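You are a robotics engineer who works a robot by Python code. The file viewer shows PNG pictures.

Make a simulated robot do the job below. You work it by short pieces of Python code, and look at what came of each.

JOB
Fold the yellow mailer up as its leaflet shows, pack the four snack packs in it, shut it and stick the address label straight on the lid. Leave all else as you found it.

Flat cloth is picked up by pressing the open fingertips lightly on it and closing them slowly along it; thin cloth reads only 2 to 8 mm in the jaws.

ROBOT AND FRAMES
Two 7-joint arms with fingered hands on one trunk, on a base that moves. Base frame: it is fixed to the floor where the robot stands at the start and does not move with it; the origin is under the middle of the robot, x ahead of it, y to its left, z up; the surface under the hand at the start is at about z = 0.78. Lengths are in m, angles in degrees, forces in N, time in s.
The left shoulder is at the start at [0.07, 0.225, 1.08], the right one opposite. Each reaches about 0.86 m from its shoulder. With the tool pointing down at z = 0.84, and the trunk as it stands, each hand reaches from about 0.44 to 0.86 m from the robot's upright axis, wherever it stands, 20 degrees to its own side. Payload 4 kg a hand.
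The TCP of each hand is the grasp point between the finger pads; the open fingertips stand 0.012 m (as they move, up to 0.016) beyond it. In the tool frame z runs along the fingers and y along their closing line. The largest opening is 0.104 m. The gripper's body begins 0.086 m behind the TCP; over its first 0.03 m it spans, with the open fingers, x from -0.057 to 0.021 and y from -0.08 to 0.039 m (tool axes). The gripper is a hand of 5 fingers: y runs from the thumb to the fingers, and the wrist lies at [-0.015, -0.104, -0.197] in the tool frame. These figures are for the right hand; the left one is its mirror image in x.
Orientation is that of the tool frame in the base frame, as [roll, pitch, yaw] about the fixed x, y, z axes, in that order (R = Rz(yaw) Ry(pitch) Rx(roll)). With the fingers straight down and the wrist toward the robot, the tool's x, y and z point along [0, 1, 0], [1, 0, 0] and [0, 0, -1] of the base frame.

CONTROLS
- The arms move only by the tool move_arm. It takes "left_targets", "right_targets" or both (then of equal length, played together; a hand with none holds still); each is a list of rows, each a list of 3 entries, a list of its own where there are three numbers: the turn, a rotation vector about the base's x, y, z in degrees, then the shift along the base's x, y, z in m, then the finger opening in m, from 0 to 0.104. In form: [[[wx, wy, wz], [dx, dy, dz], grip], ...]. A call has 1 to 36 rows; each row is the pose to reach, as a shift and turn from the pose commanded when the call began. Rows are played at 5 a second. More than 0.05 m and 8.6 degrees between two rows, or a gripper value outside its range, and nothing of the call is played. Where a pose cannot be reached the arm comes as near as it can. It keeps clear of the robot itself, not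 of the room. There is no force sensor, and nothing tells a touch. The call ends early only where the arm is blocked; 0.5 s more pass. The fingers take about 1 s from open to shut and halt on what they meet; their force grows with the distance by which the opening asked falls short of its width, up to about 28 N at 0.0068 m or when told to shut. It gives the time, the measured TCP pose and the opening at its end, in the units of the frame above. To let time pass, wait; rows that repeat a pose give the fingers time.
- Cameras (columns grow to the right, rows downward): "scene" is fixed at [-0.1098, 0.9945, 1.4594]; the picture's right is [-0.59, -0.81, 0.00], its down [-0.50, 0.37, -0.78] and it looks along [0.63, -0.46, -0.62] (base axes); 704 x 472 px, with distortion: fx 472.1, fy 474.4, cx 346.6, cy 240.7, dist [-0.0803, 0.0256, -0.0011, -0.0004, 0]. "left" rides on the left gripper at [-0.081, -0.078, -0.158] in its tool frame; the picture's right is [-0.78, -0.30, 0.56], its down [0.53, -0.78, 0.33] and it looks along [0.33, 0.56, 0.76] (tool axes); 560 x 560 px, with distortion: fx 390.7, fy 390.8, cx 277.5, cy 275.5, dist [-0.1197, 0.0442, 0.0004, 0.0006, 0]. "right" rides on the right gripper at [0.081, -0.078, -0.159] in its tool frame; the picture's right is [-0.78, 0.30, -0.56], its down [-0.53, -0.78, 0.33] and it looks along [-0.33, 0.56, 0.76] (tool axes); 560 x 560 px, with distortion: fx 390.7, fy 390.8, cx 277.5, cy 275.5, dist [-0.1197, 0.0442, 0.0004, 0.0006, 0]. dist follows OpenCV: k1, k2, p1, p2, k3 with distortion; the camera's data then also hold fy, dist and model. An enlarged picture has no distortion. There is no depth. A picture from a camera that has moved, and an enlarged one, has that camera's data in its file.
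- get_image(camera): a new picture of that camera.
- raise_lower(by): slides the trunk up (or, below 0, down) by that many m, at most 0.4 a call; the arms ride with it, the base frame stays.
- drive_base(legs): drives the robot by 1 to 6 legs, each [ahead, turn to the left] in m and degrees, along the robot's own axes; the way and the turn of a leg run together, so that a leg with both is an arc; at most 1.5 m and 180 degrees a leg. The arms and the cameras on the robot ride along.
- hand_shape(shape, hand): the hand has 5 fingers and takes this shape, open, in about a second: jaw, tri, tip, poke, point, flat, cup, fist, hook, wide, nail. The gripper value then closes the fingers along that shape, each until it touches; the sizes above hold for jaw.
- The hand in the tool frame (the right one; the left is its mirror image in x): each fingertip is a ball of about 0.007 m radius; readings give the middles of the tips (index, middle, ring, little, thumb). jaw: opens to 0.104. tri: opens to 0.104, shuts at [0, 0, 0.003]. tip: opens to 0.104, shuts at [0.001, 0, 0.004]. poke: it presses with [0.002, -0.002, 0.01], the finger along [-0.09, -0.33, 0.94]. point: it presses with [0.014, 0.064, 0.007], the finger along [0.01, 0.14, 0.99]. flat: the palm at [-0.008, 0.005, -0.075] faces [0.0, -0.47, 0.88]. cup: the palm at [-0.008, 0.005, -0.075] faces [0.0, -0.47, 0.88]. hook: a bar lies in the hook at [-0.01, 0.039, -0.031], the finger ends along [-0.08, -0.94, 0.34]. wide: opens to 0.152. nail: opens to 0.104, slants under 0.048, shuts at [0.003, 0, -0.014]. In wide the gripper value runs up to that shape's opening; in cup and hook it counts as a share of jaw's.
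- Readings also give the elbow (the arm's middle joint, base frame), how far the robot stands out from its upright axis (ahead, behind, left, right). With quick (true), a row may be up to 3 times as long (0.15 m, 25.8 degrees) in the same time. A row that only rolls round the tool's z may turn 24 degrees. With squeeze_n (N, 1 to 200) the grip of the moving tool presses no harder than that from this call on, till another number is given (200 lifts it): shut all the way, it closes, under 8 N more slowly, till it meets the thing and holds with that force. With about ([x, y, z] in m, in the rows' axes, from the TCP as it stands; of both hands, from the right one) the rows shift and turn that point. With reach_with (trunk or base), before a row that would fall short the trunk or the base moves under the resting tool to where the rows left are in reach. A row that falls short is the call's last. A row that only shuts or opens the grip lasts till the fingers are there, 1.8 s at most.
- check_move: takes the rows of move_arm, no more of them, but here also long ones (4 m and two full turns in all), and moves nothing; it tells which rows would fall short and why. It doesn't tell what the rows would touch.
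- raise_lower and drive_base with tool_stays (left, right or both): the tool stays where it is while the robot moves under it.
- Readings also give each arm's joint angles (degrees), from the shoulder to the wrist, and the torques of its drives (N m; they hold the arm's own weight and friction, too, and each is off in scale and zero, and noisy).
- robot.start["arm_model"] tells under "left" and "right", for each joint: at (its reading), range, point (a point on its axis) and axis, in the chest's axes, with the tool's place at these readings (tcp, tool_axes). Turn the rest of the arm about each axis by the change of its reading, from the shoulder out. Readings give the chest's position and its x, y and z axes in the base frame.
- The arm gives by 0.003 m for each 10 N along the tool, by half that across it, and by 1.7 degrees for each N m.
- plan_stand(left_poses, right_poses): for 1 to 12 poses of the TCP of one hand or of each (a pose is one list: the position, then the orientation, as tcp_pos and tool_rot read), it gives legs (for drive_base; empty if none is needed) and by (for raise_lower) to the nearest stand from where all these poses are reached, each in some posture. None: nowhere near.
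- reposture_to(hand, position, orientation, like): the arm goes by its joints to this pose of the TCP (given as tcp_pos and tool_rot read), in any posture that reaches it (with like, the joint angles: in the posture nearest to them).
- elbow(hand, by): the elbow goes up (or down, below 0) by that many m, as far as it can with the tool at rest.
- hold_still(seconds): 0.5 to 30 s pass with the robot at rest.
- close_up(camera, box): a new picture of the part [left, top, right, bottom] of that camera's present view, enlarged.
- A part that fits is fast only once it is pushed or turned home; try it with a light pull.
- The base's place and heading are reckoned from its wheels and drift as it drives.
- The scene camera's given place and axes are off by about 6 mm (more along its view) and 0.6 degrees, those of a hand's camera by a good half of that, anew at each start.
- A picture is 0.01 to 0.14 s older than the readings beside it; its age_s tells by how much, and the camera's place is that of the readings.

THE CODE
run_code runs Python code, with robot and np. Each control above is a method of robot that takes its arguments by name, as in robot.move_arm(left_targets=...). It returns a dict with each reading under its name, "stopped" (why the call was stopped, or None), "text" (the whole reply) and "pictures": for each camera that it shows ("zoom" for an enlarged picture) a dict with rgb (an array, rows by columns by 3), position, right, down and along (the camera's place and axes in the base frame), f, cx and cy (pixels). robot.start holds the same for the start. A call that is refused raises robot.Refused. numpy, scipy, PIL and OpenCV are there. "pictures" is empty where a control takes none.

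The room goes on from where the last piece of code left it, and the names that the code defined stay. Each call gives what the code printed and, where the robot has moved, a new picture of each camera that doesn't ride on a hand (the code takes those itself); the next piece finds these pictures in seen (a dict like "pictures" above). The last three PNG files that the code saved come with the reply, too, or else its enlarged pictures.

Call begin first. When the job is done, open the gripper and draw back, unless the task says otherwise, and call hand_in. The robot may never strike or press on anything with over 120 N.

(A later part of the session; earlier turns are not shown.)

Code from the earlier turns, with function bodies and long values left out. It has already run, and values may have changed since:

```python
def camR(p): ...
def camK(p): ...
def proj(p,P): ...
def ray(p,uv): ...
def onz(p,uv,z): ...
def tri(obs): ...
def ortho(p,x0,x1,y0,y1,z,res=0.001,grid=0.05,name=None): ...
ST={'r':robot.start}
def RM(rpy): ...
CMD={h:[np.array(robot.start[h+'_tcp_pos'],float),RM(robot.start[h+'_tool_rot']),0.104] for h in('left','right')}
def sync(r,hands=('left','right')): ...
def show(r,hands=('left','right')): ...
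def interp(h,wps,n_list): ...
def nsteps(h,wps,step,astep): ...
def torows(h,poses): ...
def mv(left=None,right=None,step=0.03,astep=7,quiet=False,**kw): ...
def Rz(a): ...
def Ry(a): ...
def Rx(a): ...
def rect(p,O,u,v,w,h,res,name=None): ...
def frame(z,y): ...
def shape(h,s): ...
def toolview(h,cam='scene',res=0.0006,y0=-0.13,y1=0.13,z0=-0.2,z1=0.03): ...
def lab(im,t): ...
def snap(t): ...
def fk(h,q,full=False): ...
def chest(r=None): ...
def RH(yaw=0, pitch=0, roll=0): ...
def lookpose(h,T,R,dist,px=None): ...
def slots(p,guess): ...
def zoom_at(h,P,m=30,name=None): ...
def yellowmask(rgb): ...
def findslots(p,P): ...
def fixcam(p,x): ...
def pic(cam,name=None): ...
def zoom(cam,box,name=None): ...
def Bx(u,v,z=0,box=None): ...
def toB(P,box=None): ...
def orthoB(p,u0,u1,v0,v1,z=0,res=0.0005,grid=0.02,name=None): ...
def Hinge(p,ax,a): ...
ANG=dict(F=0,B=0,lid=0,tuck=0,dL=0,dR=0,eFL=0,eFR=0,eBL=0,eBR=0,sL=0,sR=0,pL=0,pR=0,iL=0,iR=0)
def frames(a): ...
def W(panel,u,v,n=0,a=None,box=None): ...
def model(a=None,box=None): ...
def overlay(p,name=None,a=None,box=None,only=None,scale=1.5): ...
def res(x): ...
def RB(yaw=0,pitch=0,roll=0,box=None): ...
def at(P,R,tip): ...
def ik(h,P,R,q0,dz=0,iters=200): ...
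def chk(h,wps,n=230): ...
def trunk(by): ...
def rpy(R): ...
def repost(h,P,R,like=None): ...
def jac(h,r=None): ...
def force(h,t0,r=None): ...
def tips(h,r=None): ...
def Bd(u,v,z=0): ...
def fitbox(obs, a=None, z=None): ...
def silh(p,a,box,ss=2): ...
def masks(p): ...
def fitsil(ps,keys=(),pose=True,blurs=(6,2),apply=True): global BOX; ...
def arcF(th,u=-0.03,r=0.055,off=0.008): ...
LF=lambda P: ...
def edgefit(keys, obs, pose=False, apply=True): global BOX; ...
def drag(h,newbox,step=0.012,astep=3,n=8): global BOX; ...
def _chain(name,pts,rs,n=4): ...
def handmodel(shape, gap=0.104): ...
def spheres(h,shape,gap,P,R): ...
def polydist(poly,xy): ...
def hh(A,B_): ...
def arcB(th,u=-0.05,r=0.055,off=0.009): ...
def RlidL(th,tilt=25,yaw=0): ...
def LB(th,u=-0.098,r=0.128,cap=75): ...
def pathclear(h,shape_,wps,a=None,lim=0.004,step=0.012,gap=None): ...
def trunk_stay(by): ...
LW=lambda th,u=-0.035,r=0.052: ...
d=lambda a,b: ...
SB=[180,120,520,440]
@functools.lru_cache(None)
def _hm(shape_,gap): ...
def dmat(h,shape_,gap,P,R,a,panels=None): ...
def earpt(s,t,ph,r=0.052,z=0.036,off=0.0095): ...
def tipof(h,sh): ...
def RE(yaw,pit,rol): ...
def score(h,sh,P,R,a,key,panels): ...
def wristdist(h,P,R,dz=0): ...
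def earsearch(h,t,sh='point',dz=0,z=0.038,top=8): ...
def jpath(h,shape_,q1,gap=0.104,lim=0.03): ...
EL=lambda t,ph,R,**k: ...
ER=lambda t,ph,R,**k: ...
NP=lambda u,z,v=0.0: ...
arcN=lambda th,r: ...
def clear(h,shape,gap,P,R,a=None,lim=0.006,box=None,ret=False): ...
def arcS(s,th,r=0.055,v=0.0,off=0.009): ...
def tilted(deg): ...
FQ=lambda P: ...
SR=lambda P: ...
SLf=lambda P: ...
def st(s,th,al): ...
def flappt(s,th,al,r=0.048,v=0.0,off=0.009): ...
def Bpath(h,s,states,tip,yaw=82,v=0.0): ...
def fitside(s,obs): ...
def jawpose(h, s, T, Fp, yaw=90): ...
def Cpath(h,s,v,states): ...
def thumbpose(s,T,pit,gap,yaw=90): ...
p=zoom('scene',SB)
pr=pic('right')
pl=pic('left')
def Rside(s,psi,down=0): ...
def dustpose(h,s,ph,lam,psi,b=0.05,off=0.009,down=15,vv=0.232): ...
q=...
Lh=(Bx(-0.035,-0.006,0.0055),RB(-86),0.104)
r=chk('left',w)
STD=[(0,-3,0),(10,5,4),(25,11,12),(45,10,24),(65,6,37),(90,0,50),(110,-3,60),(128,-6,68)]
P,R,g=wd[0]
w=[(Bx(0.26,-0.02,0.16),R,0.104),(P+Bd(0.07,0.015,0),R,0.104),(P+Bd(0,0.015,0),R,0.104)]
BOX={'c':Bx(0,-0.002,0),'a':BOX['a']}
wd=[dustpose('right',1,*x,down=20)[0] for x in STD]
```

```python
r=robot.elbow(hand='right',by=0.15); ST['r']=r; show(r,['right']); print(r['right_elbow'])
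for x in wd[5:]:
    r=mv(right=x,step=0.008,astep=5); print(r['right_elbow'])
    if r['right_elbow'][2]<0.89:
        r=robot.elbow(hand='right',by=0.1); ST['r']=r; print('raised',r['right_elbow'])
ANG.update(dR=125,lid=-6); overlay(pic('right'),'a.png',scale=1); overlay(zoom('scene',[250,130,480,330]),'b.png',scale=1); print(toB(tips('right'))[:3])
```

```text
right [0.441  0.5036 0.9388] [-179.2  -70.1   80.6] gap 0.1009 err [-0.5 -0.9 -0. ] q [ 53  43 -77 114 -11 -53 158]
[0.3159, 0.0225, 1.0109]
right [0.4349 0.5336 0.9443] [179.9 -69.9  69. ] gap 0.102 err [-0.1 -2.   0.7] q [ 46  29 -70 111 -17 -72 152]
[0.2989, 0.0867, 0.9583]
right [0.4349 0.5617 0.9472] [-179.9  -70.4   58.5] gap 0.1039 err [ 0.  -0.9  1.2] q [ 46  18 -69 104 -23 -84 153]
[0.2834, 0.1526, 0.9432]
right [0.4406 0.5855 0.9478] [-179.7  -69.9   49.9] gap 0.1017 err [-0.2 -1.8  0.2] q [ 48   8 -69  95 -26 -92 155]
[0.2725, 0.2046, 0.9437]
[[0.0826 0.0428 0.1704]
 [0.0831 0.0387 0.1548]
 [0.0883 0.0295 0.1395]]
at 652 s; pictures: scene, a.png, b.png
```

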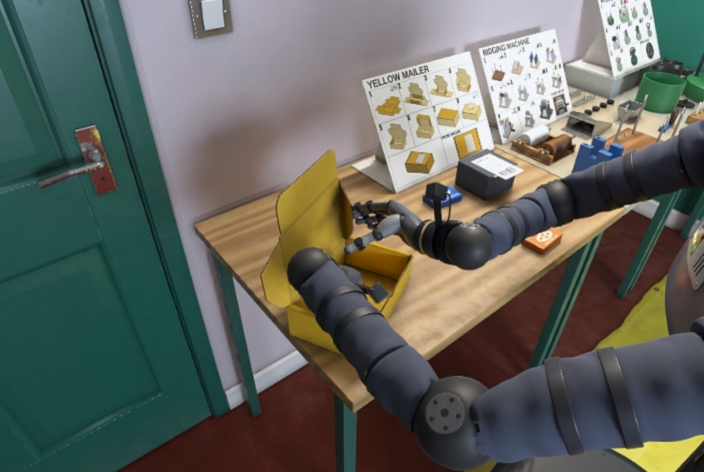

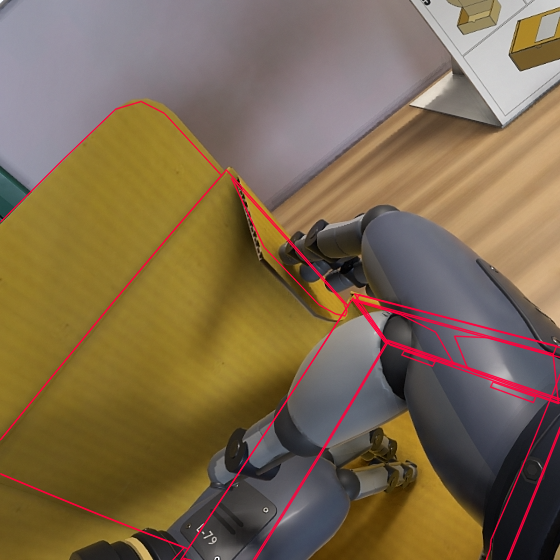

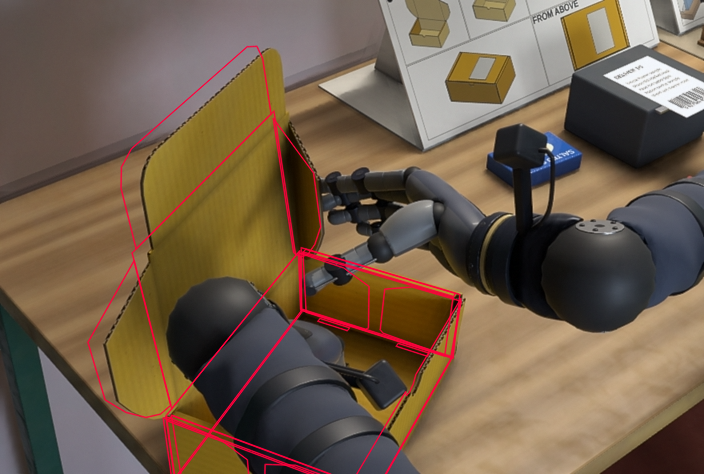

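```python
ANG['lid']=-1
edgefit(['dR'],[(pic('right'),'dR',(.168,.262),None,(261,259))],apply=False)
back=[dustpose('right',1,*x,down=20)[0] for x in((115,-2,60),(100,-2,54),(85,-2,48),(68,-2,44))]
mv(right=back,step=0.008,astep=5); print(ST['r']['right_elbow'])
ANG['dR']=92; pr=pic('right'); p=zoom('scene',[250,130,480,330]); fitsil([p],['lid','dR'],pose=False); overlay(pr,'a.png',scale=1.3); overlay(p,'b.png',scale=1);
```

```text
{'dR': np.float64(134.2)} [0.4121 0.6028 0.7819] 28.67 [2.5 4.5]
right [0.4499 0.5187 0.9456] [179.7 -70.2  74.9] gap 0.1031 err [-0.7  0.2  0.7] q [ 46  36 -68 112 -12 -61 151]
[0.3044, 0.0532, 0.9729]
box [0.4121 0.6028 0.7819] 28.67 {'lid': np.float64(4.2), 'dR': np.float64(86.5)} res 2357.7
at 655 s; pictures: scene, a.png, b.png
```

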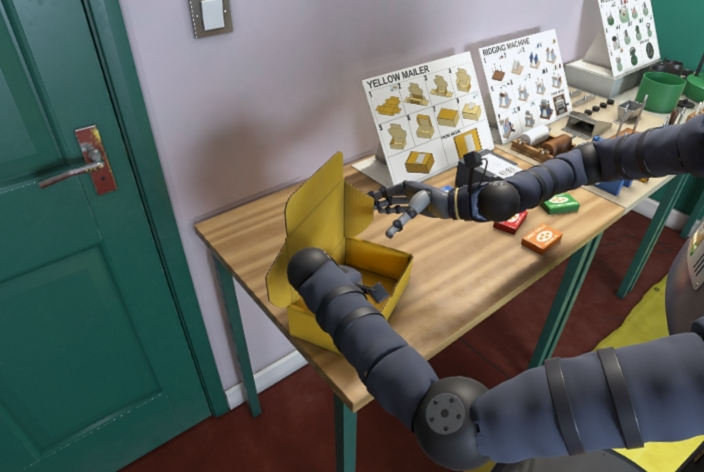

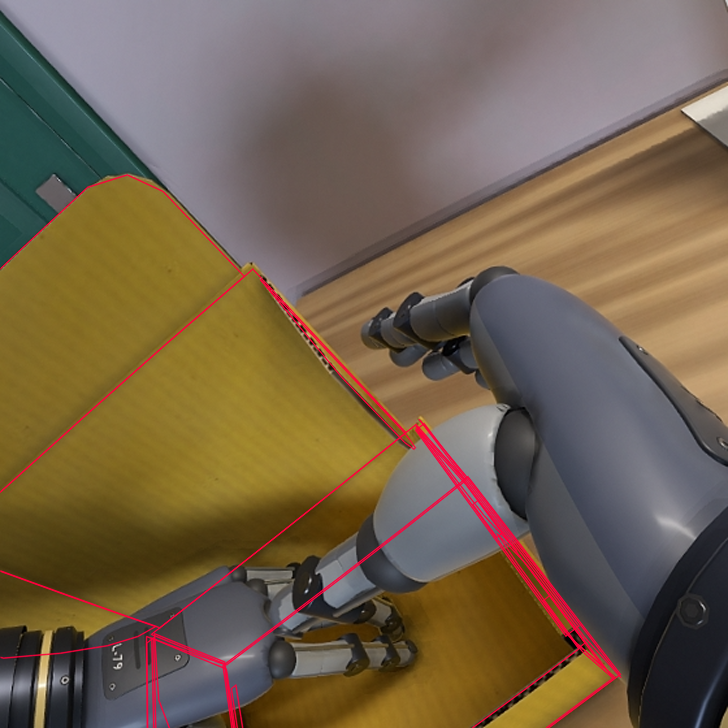

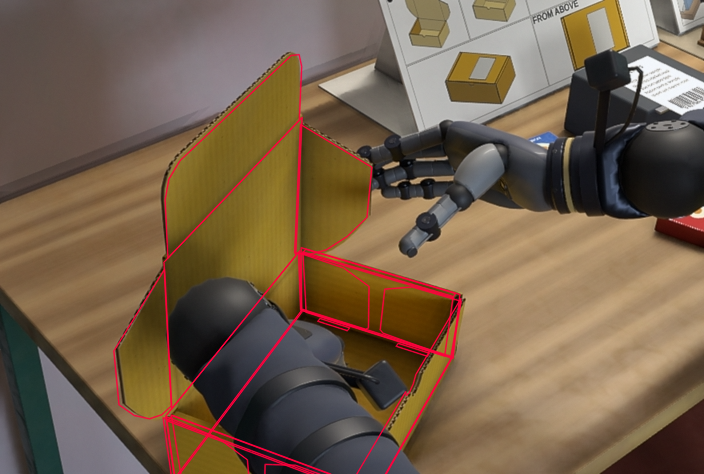

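```python
ANG.update(dR=91,lid=4)
w=[(CMD['right'][0]+Bd(0.03,-0.03,0.0),None),(CMD['right'][0]+Bd(0.04,-0.10,0.06),None)]
pathclear('right','jaw',w); mv(right=w)
mv(left=(CMD['left'][0]+[0,0,0.016],None),quiet=True); mv(left=(Bx(-0.035,-0.025,0.022),RB(-86)),quiet=True)
trunk_stay(0.08)
def tuckpose(ph,lam,pit,u=0.04,b=0.054,g=0.0):
    a=dict(ANG,lid=lam,tuck=ph); R=RB(0,pit)
    return (at(W('tuck',u,0.291+b,-0.001,a=a),R,[0,-0.001,0.003]),R,g),a
STT=[(0,4,15),(4,13,22),(15,12,30),(30,8,38),(50,2,48),(70,-3,58),(90,-6,68),(107,-8,76)]
q=np.array([90,50,-90,110,30,-70,90.]); Lh=(Bx(-0.035,-0.025,0.012),RB(-86))
for x in STT:
    (P,R,g),a=tuckpose(*x); q,e=ik('right',P,R,q); print(x,np.round(q),round(e,1),clear('right','jaw',0.004,P,R,a,lim=0.004),'|',hh(('jaw',0.1,*Lh),('jaw',0.004,P,R)),'|',clear('left','jaw',0.1,*Lh,a,lim=0.0))
print(ST['r']['right_joint angles'])
```

```text
right path 12 clear
right [0.3806 0.4353 1.0049] [179.7 -70.1  74.9] gap 0.1031 err [-1.5 -0.1 -0. ] q [ 44  50 -66 137  -8 -74 150]
left [0.3727 0.6206 0.8029] [-179.9   -0.2   32.6] gap 0.0954 err [-0.6 -0.9 -1. ] q [ 52  21 -62  59  87 -61 -63]
right [0.3826 0.4363 1.0034] [-180.   -70.1   74.6] gap 0.1031 err [ 0.5  0.9 -1.5] q [ 36  49 -71 129 -23 -66 158]
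[-0.1225, 0.291, 1.2398]
(0, 4, 15) [ 89.  15. -92.  82.  40. -69.  76.] 0.0 thumbT-tuck:-1 ringT-tuck:1 littleT-tuck:1 indexT-tuck:2 middleT-tuck:2 | wrist1/thumbT 148 | 
(4, 13, 22) [ 87.  19. -94.  95.  28. -74.  86.] 0.0 thumbT-tuck:-1 ringT-tuck:2 indexT-tuck:2 middleT-tuck:2 littleT-tuck:2 | wrist1/thumbT 134 | 
(15, 12, 30) [ 85.  20. -97. 100.  16. -76.  92.] 0.0 thumbT-tuck:-1 ringT-tuck:2 indexT-tuck:2 middleT-tuck:2 littleT-tuck:3 | wrist1/thumbT 131 | 
(30, 8, 38) [  83.   20. -100.  101.    4.  -78.   98.] 0.0 thumbT-tuck:-1 ringT-tuck:2 indexT-tuck:2 middleT-tuck:2 littleT-tuck:3 | cam/cam 118 | 
(50, 2, 48) [  79.   19. -104.  100.  -11.  -80.  105.] 0.0 thumbT-tuck:-1 indexT-tuck:2 middleT-tuck:2 ringT-tuck:2 | cam/cam 85 | 
(70, -3, 58) [  76.   17. -109.   95.  -25.  -83.  112.] 0.0 thumbT-tuck:-1 indexT-tuck:2 middleT-tuck:2 ringT-tuck:2 | cam/cam 50 | 
(90, -6, 68) [  72.   14. -113.   87.  -37.  -87.  119.] 0.0 thumb2-tuck:-1 indexT-tuck:1 middleT-tuck:1 ringT-tuck:2 | cam/cam 22 | 
(107, -8, 76) [  68.   10. -116.   78.  -45.  -91.  125.] 0.0 thumb2-tuck:-3 indexT-tuck:1 middleT-tuck:1 ringT-tuck:2 | cam/cam 15 | 
[35.6, 48.8, -70.8, 129.3, -22.7, -65.6, 157.6]
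at 659 s; pictures: scene
```

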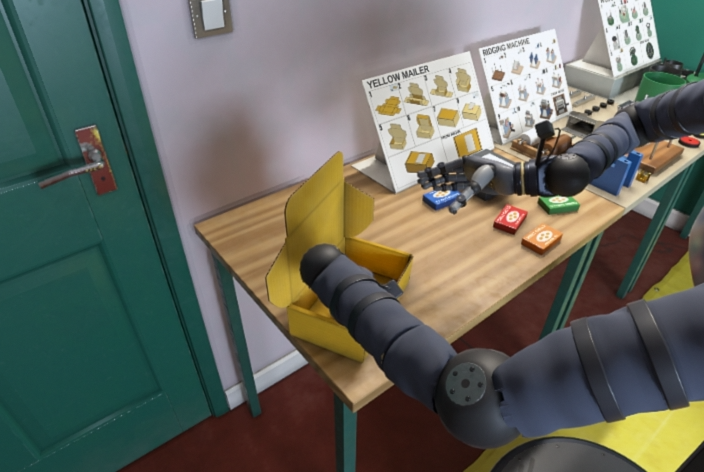

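```python
mv(left=(Bx(-0.037,-0.025,0.022),RB(-91)),quiet=True); mv(left=(Bx(-0.037,-0.025,0.007),RB(-91)),step=0.005)
UT=0.055
(P,R,g),a=tuckpose(0,4,15,u=UT)
w=[(Bx(0.14,-0.08,0.31),RB(25,15),0.05),(P+[0,0,0.045],R,0.04)]
pathclear('right','jaw',w); r=chk('right',w+[tuckpose(*x,u=UT)[0] for x in STT])
print(hh(('jaw',0.1,*CMD['left'][:2]),('jaw',0.004,*tuckpose(*STT[-1],u=UT)[0][:2])))
if 'every row' in r['text']:
    mv(right=w); p=zoom('scene',SB); pr=pic('right'); fitsil([p,pr],['lid','tuck'],pose=False); overlay(pr,'a.png',scale=1.3)
```

```text
left [0.3721 0.6222 0.7936] [179.4  -0.3  27.6] gap 0.0948 err [-0.3 -1.1  4.7] q [ 53  19 -61  53  90 -64 -72]
right path 33 clear
right every row is in reach
cam/cam 39
right [0.4967 0.5863 1.0992] [164.9   0.2 118.6] gap 0.0411 err [ 0.5  0.2 -0.3] q [ 92  18 -90  83  43 -70  72]
box [0.4121 0.6028 0.7819] 28.67 {'lid': np.float64(4.7), 'tuck': np.float64(-4.0)} res 1539.7
at 666 s; pictures: scene, a.png
```

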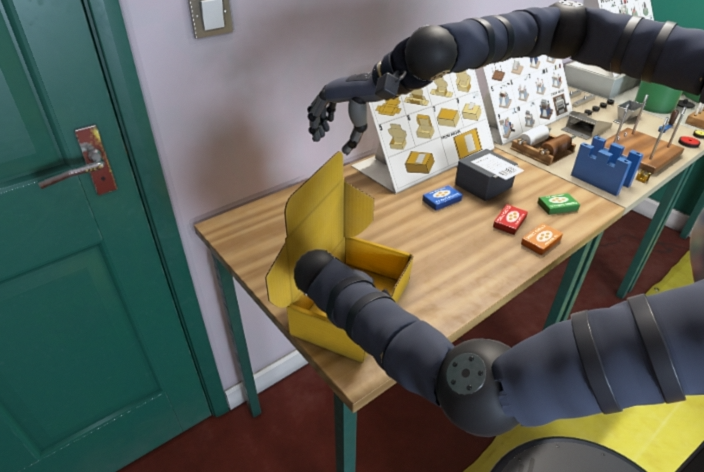

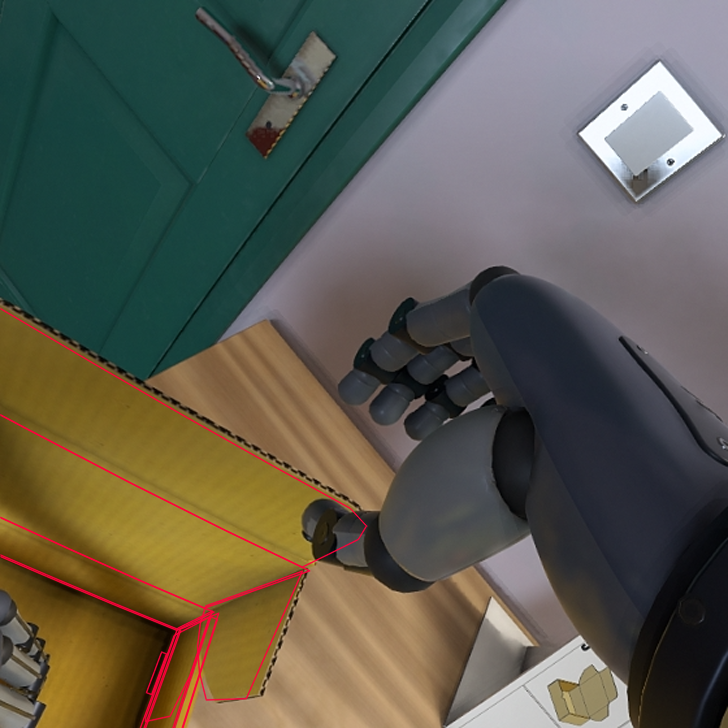

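```python
(P,R,g),a=tuckpose(-4,4.7,8,u=UT,b=0.052,g=0.04)
mv(right=(P,R,0.04),step=0.012); mv(right=(None,None,0.0),squeeze_n=28)
STT=[(2,9,22),(12,10,38),(28,6,50),(50,1,61),(70,-3,69),(90,-6,75),(106,-8,80)]
wt=[tuckpose(*x,u=UT,b=0.052)[0] for x in STT]
mv(right=wt[:3],step=0.006,astep=4)
p=zoom('scene',SB); ANG.update(tuck=25,lid=6); fitsil([p],['lid','tuck'],pose=False); overlay(p,'a.png',scale=1); overlay(pic('right'),'b.png',scale=1);
```

```text
right [0.4981 0.586  1.0521] [171.9   0.  118.7] gap 0.0411 err [ 0.4 -0.9 -0.3] q [ 89  16 -90  77  48 -68  68]
right [0.4979 0.586  1.0521] [171.9   0.3 118.7] gap 0.0 err [ 0.2 -0.9 -0.3] q [ 89  16 -90  77  48 -68  68]
right [0.4666 0.5701 1.0451] [130.3   0.  118.8] gap 0.0 err [-1.1 -0.5  1.6] q [  80   22 -104  101  -13  -79  105]
box [0.4121 0.6028 0.7819] 28.67 {'lid': np.float64(10.7), 'tuck': np.float64(18.2)} res 1023.9
at 673 s; pictures: scene, a.png, b.png
```

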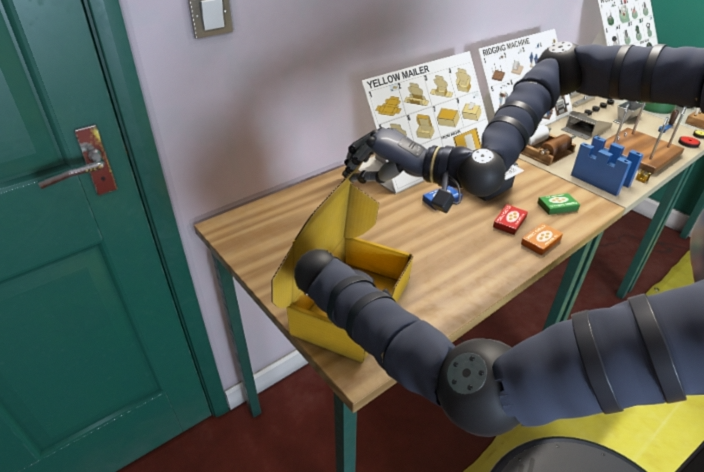

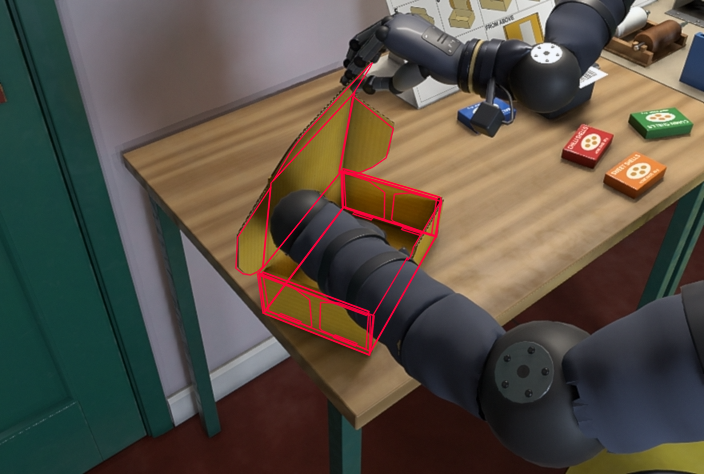

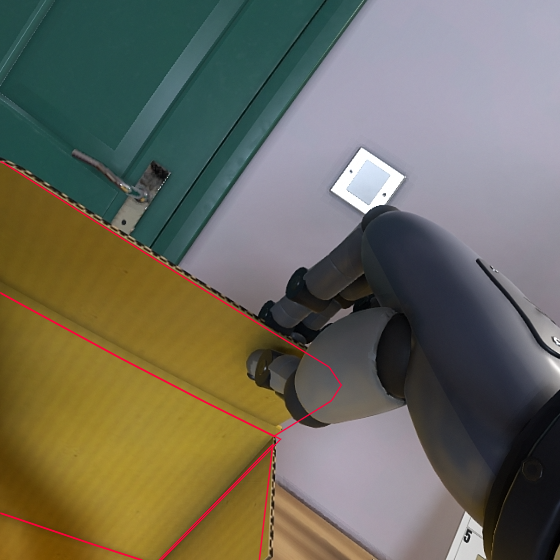

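```python
mv(right=wt[3:6],step=0.006,astep=4); print(ST['r']['right_elbow'])
p=zoom('scene',SB); pr=pic('right'); ANG.update(tuck=86,lid=-5); fitsil([p,pr],['lid','tuck'],pose=False); overlay(p,'a.png',scale=1); overlay(pr,'b.png',scale=1);
```

```text
right [0.4697 0.5729 1.0074] [104.6   0.1 119.1] gap 0.0 err [-3.1 -0.5  2.6] q [  69   15 -114   83  -46  -89  123]
[0.3364, 0.192, 1.1157]
box [0.4121 0.6028 0.7819] 28.67 {'lid': np.float64(-3.2), 'tuck': np.float64(90.6)} res 1617.8
at 675 s; pictures: scene, a.png, b.png
```

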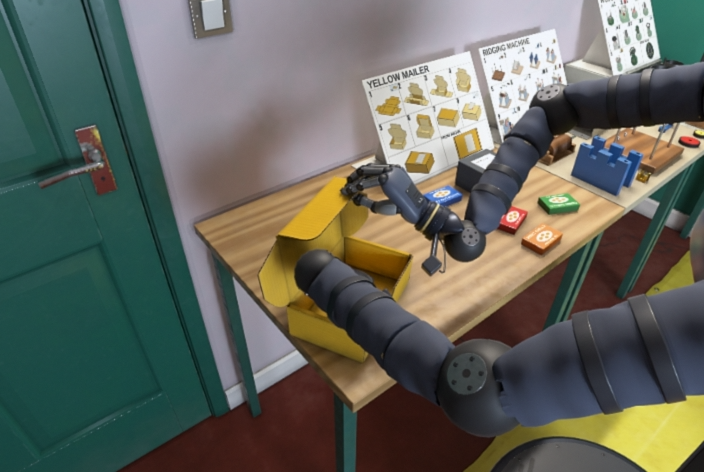

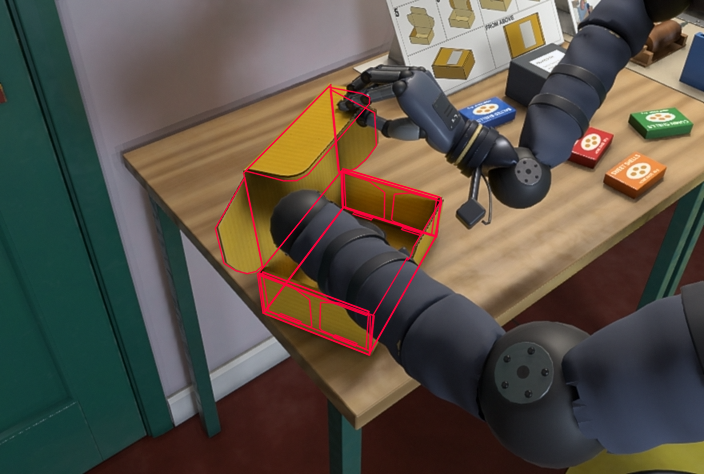

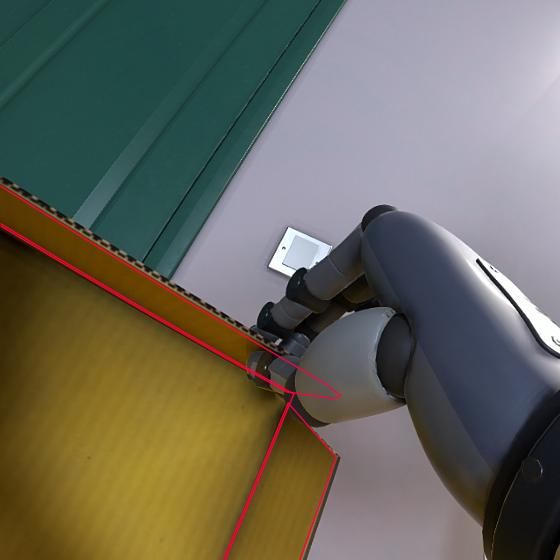

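```python
print(ANG); print(BOX); print(CMD)
z=zoom('scene',SB,'a.png')
p=pic('scene','b.png')
```

```text
{'F': 87, 'B': 89, 'lid': np.float64(-3.1577154474734), 'tuck': np.float64(90.64742176579466), 'dL': 0, 'dR': 91, 'eFL': 90, 'eFR': 90, 'eBL': 90, 'eBR': 90, 'sL': 89, 'sR': 89, 'pL': 91, 'pR': 91, 'iL': 90, 'iR': 90}
{'c': array([0.4121, 0.6028, 0.7819]), 'a': np.float64(28.669220051455735)}
{'left': [array([0.3724, 0.6233, 0.7889]), Rotation.from_matrix(array([[ 0.8856,  0.4644,  0.    ],
                            [ 0.4644, -0.8856, -0.    ],
                            [-0.    ,  0.    , -1.    ]])), np.float64(0.1)], 'right': [array([0.4728, 0.5734, 1.0048]), Rotation.from_matrix(array([[-0.4798,  0.2271,  0.8475],
                            [ 0.8774,  0.1242,  0.4634],
                            [ 0.    ,  0.9659, -0.2588]])), np.float64(0.0)]}
at 675 s; pictures: a.png, b.png
```

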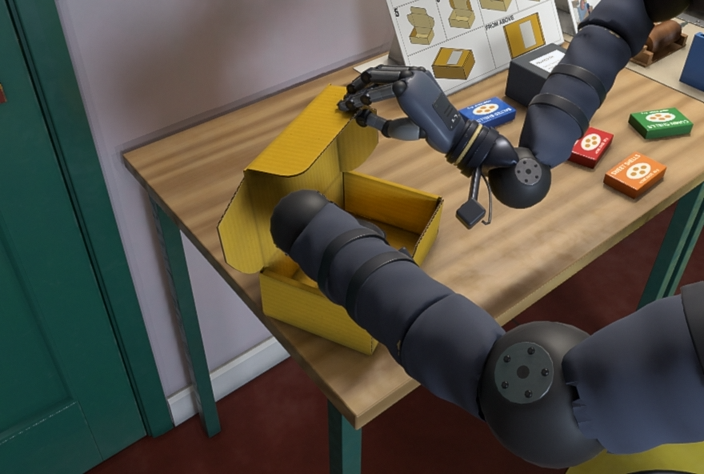

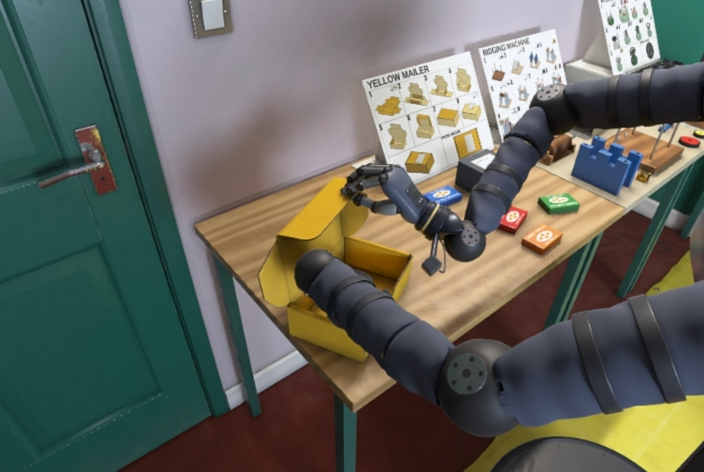

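```python
print(STT, UT)
r=mv(right=wt[6],step=0.006,astep=3)
z=zoom('scene',SB,'a.png')
ANG.update(tuck=104,lid=-7)
overlay(z,'b.png',scale=1.5)
```

```text
[(2, 9, 22), (12, 10, 38), (28, 6, 50), (50, 1, 61), (70, -3, 69), (90, -6, 75), (106, -8, 80)] 0.055
right [0.4749 0.5749 0.9958] [ 99.4   0.2 118.5] gap 0.0 err [-2.1 -0.8  4.6] q [  66   12 -115   75  -52  -91  128]
at 676 s; pictures: scene, a.png, b.png
```

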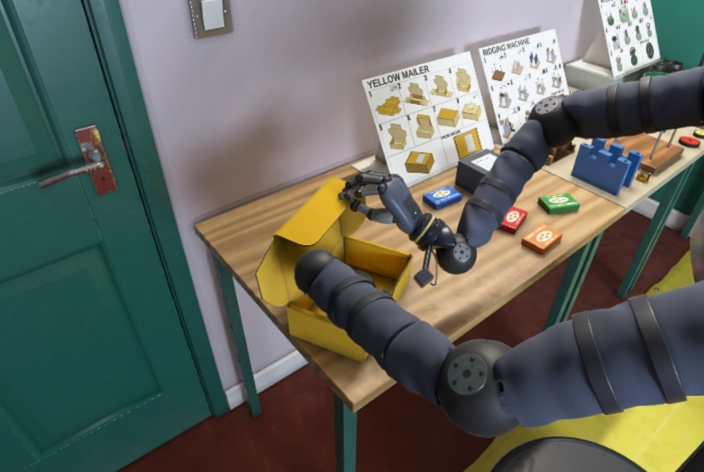

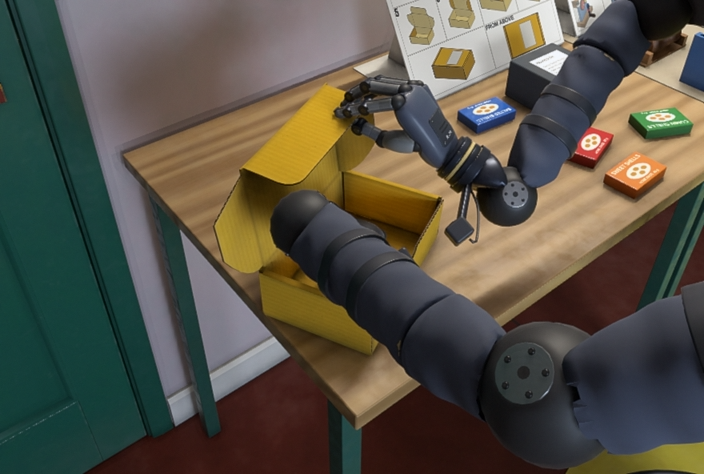

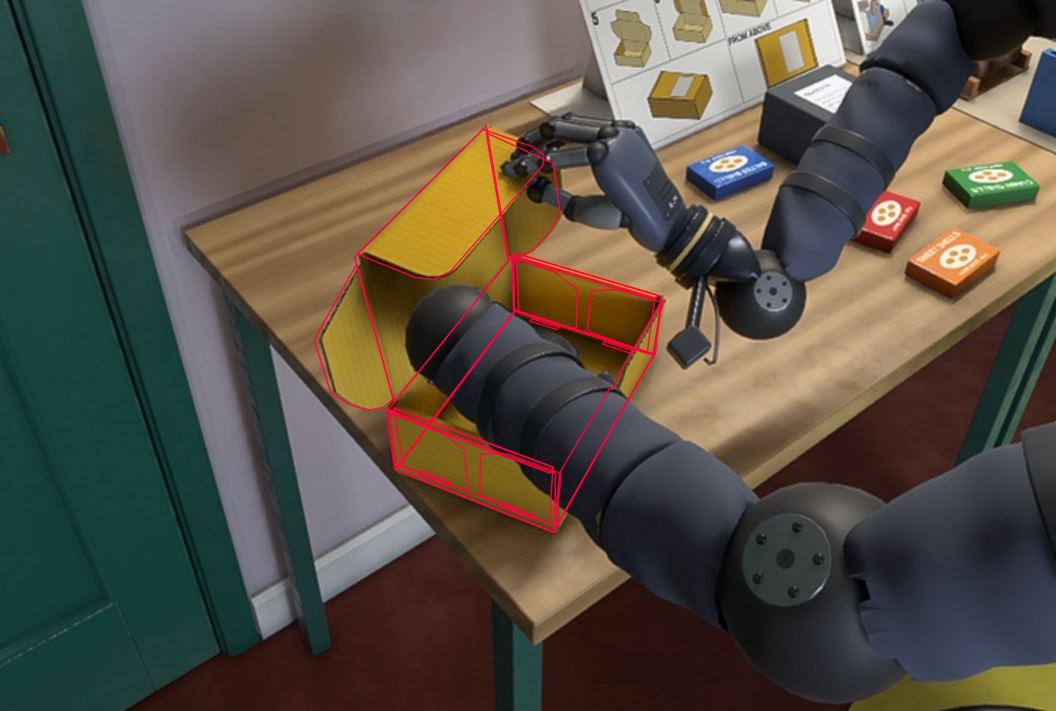

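```python
fitsil([z],['lid','tuck'],pose=False)
print([ (np.round(toB(w[0]),4)) for w in wt])
r=mv(right=[wt[5],wt[4]],step=0.008,astep=3)
z=zoom('scene',SB,'a.png')
ANG.update(tuck=72,lid=-2)
fitsil([z],['lid','tuck'],pose=False)
overlay(z,'b.png',scale=1.5)
```

```text
box [0.4121 0.6028 0.7819] 28.67 {'lid': np.float64(-5.3), 'tuck': np.float64(94.5)} res 1242.6
[array([0.055 , 0.0466, 0.2687]), array([0.055 , 0.0336, 0.2655]), array([0.055 , 0.0334, 0.2616]), array([0.055 , 0.0339, 0.2516]), array([0.055 , 0.036 , 0.2387]), array([0.055 , 0.0391, 0.2229]), array([0.055 , 0.0439, 0.2093])]
right [0.4692 0.572  1.0202] [111.    0.4 118.6] gap 0.0 err [-0.8  0.2 -0.4] q [  72   17 -111   90  -39  -87  118]
box [0.4121 0.6028 0.7819] 28.67 {'lid': np.float64(-1.6), 'tuck': np.float64(64.2)} res 1165.7
at 677 s; pictures: scene, a.png, b.png
```

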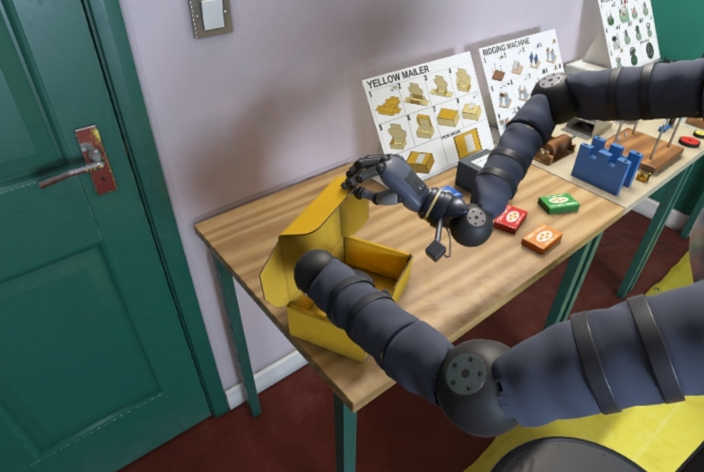

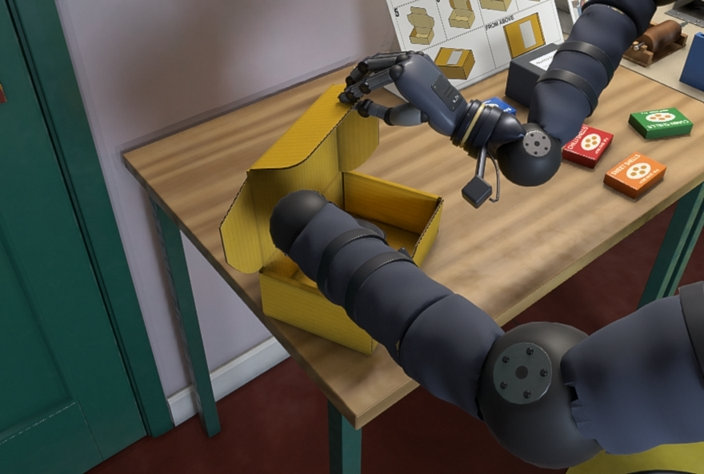

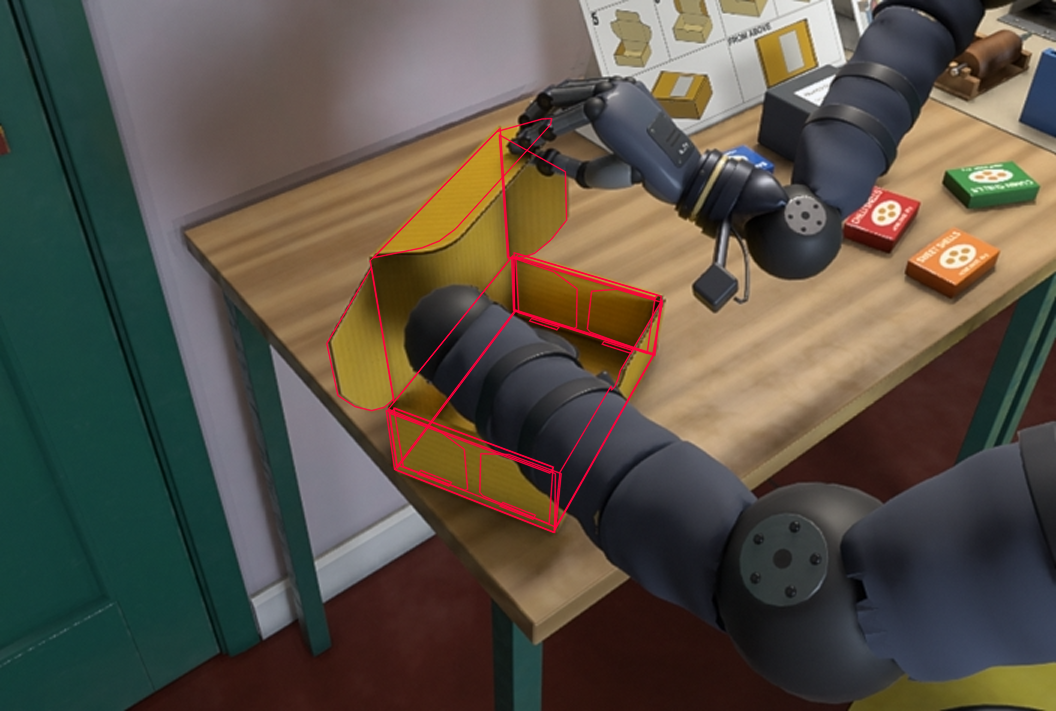

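```python
P,R,g=CMD['right']
r=mv(right=[(P,R,0.03),(P,R,0.06)])
z=zoom('scene',SB,'a.png')
P2=P-R.apply([0,0,0.05])
r=mv(right=[(P2,R,0.06)],step=0.015)
z=zoom('scene',SB,'b.png')
ANG.update(tuck=72,lid=0)
overlay(z,'c.png',scale=1.5)
```

```text
right [0.4693 0.5724 1.02  ] [110.9   0.2 118.5] gap 0.0599 err [-0.7  0.6 -0.6] q [  72   17 -111   90  -39  -87  118]
right [0.4275 0.5498 1.0383] [110.9   0.2 118.5] gap 0.0603 err [-1.6  0.4 -0.2] q [  72   20 -112  102  -40  -94  112]
at 681 s; pictures: scene, a.png, b.png, c.png
```

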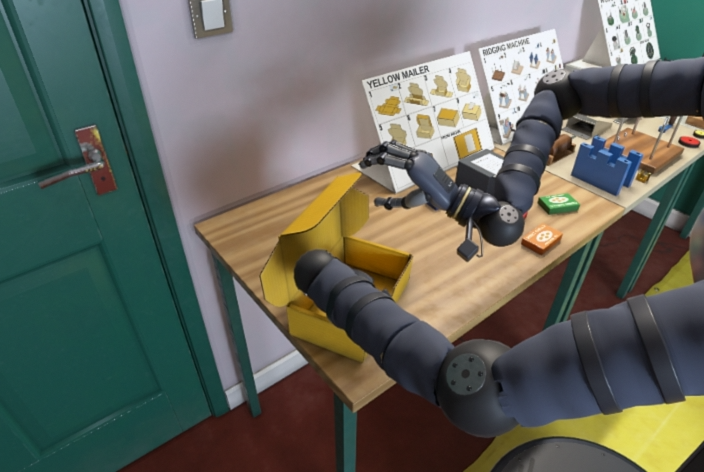

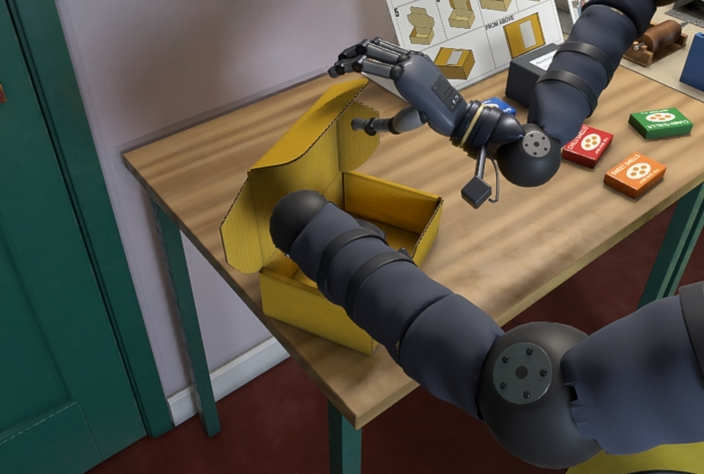

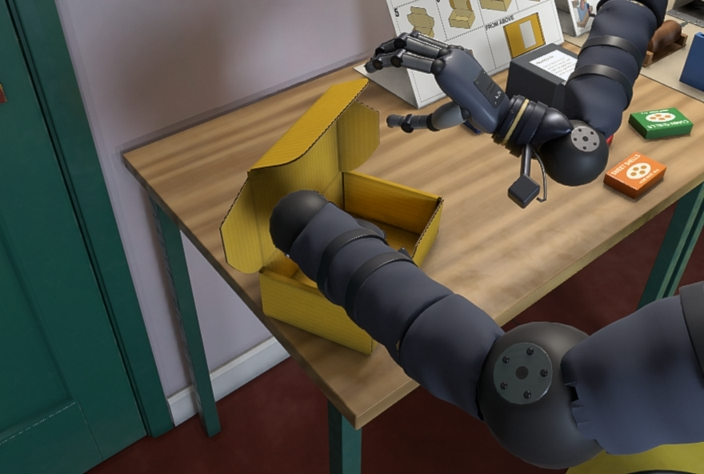

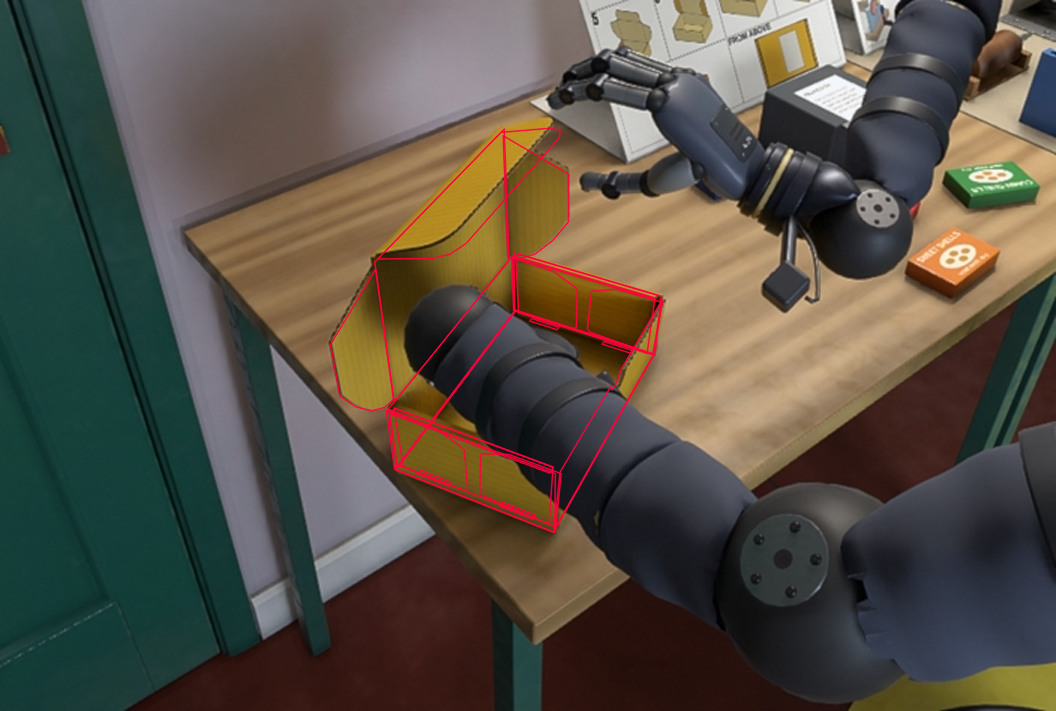

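```python
ANG.update(tuck=64,lid=-1)
fitsil([z],['lid','tuck','dR'],pose=False)
ANG.update(dR=90)
print(ST['r']['left_joint angles'],ST['r']['right_joint angles'],ST['r']['left_elbow'] if 'left_elbow' in ST['r'] else ST['r'].keys())
Pl,Rl,gl=CMD['left']
# left out
wl=[(Pl+[0,0,0.03],Rl,0.1),(Bx(-0.04,-0.035,0.11),Rl,0.1),(Bx(-0.10,-0.08,0.14),Rl,0.1),(Bx(-0.2,-0.08,0.16),Rl,0.1)]
pathclear('left','jaw',wl); chk('left',wl)
for yaw in (60,70,75,80,91):
  for u,v in((0.03,-0.03),(0.02,-0.035),(0.0,-0.035),(0.03,-0.02)):
    P=Bx(u,v,0.007);R=RB(yaw)
    q,e=ik('right',P,R,np.array([20,20,-40,90,60,-40,0.]))
    print(yaw,u,v,clear('right','jaw',0.1,P,R,lim=0.008),np.round(q),round(e,1))
```

```text
box [0.4121 0.6028 0.7819] 28.67 {'lid': np.float64(-1.2), 'tuck': np.float64(62.7), 'dR': np.float64(90.3)} res 1066.9
[52.7, 18.9, -61.5, 52.9, 90.1, -63.5, -72.4] [71.9, 20.0, -111.6, 101.6, -39.8, -93.7, 112.0] [0.0337, 0.723, 1.055]
left path 26 clear
left every row is in reach
60 0.03 -0.03 indexT-base:-4 middleT-base:-4 thumbT-base:-4 indexT-table:-2 ringT-base:0 thumbT-F:8 [ 44.  11. -53.  64.  57. -55. -30.] 0.0
60 0.02 -0.035 indexT-base:-4 middleT-base:-4 thumbT-base:-4 indexT-table:-2 ringT-base:0 thumbT-F:3 [ 43.  10. -54.  65.  56. -55. -28.] 0.0
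60 0.0 -0.035 indexT-base:-4 middleT-base:-4 thumbT-base:-4 indexT-table:-2 ringT-base:0 thumbT-F:3 [ 44.   8. -55.  63.  54. -54. -26.] 0.0
60 0.03 -0.02 indexT-base:-4 middleT-base:-4 thumbT-base:-4 indexT-table:-2 ringT-base:0 [ 45.  10. -53.  61.  58. -54. -32.] 0.0
70 0.03 -0.03 indexT-base:-4 middleT-base:-4 thumbT-base:-4 indexT-table:-2 ringT-base:0 [ 45.   9. -51.  58.  64. -58. -45.] 0.0
70 0.02 -0.035 indexT-base:-4 middleT-base:-4 thumbT-base:-4 indexT-table:-2 ringT-base:0 [ 45.   9. -52.  59.  63. -58. -43.] 0.0
70 0.0 -0.035 indexT-base:-4 middleT-base:-4 thumbT-base:-4 indexT-table:-2 ringT-base:0 [ 46.   6. -53.  58.  62. -57. -42.] 0.0
70 0.03 -0.02 indexT-base:-4 middleT-base:-4 thumbT-base:-4 indexT-table:-2 ringT-base:0 wristT-dR:7 [ 47.   8. -50.  55.  65. -58. -47.] 0.0
75 0.03 -0.03 indexT-base:-4 middleT-base:-4 thumbT-base:-4 indexT-table:-2 ringT-base:0 [ 46.   8. -50.  55.  67. -61. -52.] 0.0
75 0.02 -0.035 indexT-base:-4 middleT-base:-4 thumbT-base:-4 indexT-table:-2 ringT-base:0 [ 46.   7. -51.  56.  66. -61. -51.] 0.0
75 0.0 -0.035 indexT-base:-4 middleT-base:-4 thumbT-base:-4 indexT-table:-2 ringT-base:0 [ 47.   5. -52.  54.  65. -60. -50.] 0.0
75 0.03 -0.02 indexT-base:-4 middleT-base:-4 thumbT-base:-4 indexT-table:-2 ringT-base:0 wrist1-dR:1 palm0-dR:6 [ 48.   6. -49.  51.  67. -61. -55.] 0.0
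80 0.03 -0.03 indexT-base:-4 middleT-base:-4 thumbT-base:-4 indexT-table:-2 ringT-base:0 wrist1-dR:5 [ 47.   6. -49.  52.  69. -64. -60.] 0.0
80 0.02 -0.035 indexT-base:-4 middleT-base:-4 thumbT-base:-4 indexT-table:-2 ringT-base:0 [ 47.   6. -50.  53.  68. -63. -58.] 0.0
80 0.0 -0.035 indexT-base:-4 middleT-base:-4 thumbT-base:-4 indexT-table:-2 ringT-base:0 [ 48.   3. -50.  51.  67. -62. -57.] 0.0
80 0.03 -0.02 wrist1-dR:-5 indexT-base:-4 middleT-base:-4 thumbT-base:-4 indexT-table:-2 ringT-base:0 palm0-dR:4 [ 49.   4. -48.  47.  69. -64. -62.] 0.0
91 0.03 -0.03 wrist1-dR:-10 indexT-base:-4 middleT-base:-4 thumbT-base:-4 indexT-table:-2 ringT-base:0 palm0-dR:8 [ 51.   2. -46.  42.  71. -70. -75.] 0.0
91 0.02 -0.035 wrist0-dR:-7 indexT-base:-4 middleT-base:-4 thumbT-base:-4 indexT-table:-2 ringT-base:0 [ 50.   2. -47.  43.  71. -69. -73.] 0.0
91 0.0 -0.035 wrist0-dR:-8 indexT-base:-4 middleT-base:-4 thumbT-base:-4 indexT-table:-2 ringT-base:0 [ 51.  -1. -48.  41.  70. -68. -73.] 0.0
91 0.03 -0.02 wrist1-dR:-20 indexT-base:-4 middleT-base:-4 thumbT-base:-4 indexT-table:-2 ringT-base:0 palm0-dR:4 [ 53.  -0. -45.  36.  71. -70. -78.] 0.0
at 681 s; pictures: scene
```

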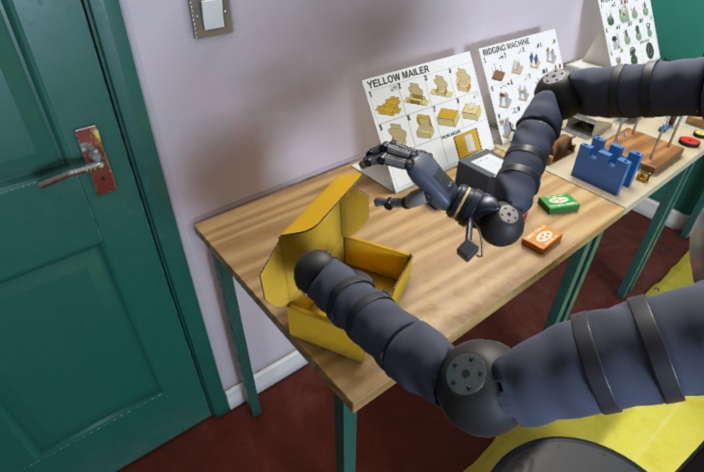

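```python
r=mv(left=wl,step=0.025)
Pa=Bx(0.09,-0.10,0.17);Ra=RB(60,10)
q,e=ik('right',Pa,Ra,np.array([45,9,-51,58,64,-58,-45.]));print(np.round(q),e)
P,R,g=CMD['right']
P3=Bx(0.16,-0.10,0.24)
pathclear('right','jaw',[(P3,R,0.1)]);chk('right',[(P3,R,0.1)])
w=[(P3,R,0.1),(Pa,Ra,0.1)]
pathclear('right','jaw',w);chk('right',w)
print(hh(('jaw',0.1,*CMD['left'][:2]),('jaw',0.1,Pa,Ra)))
jpath('right','jaw',q)
```

```text
left [0.2445 0.7409 0.9426] [-179.9   -0.1   27.6] gap 0.0942 err [-1.4  1.   0.7] q [ 53  50 -52  86 100 -78 -64]
[ 37.  30. -39. 106.  61. -69. -16.] 0.002994288859402196
right path 12 clear
right every row is in reach
right path 29 clear
right every row is in reach
middle2/index2 162
right joint path [(np.float64(-8.2), 'ring2', 'dR', np.float64(0.43)), (np.float64(-7.8), 'middle2', 'tuck', np.float64(0.21))]
at 685 s; pictures: scene
```

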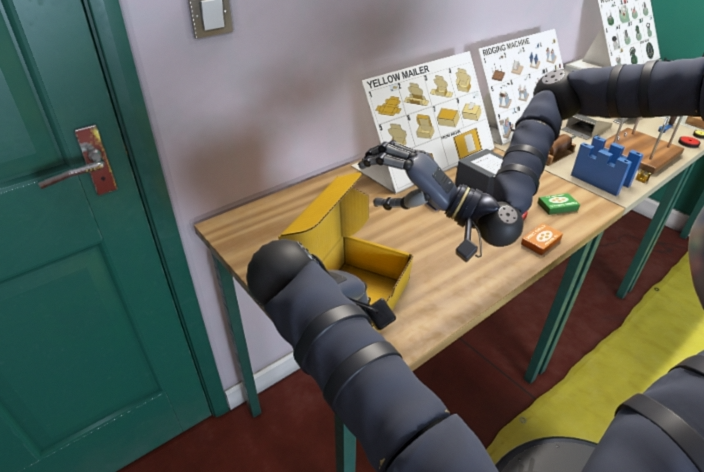

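```python
r=mv(right=w,step=0.03)
print(r['right_elbow'])
wr=[(Bx(0.03,-0.045,0.11),RB(70),0.1),(Bx(0.03,-0.028,0.06),RB(70),0.1),(Bx(0.03,-0.028,0.02),RB(70),0.1)]
pathclear('right','jaw',wr);chk('right',wr)
z=zoom('scene',SB,'a.png'); overlay(z,'b.png')
```

```text
right [0.3665 0.4763 0.9521] [170.   -0.1 178.7] gap 0.0945 err [-1.   0.4  0.2] q [ 111   29 -142  105    5    0   96]
[0.3572, 0.1085, 1.3362]
right path 18 clear
right every row is in reach
at 689 s; pictures: scene, a.png, b.png
```

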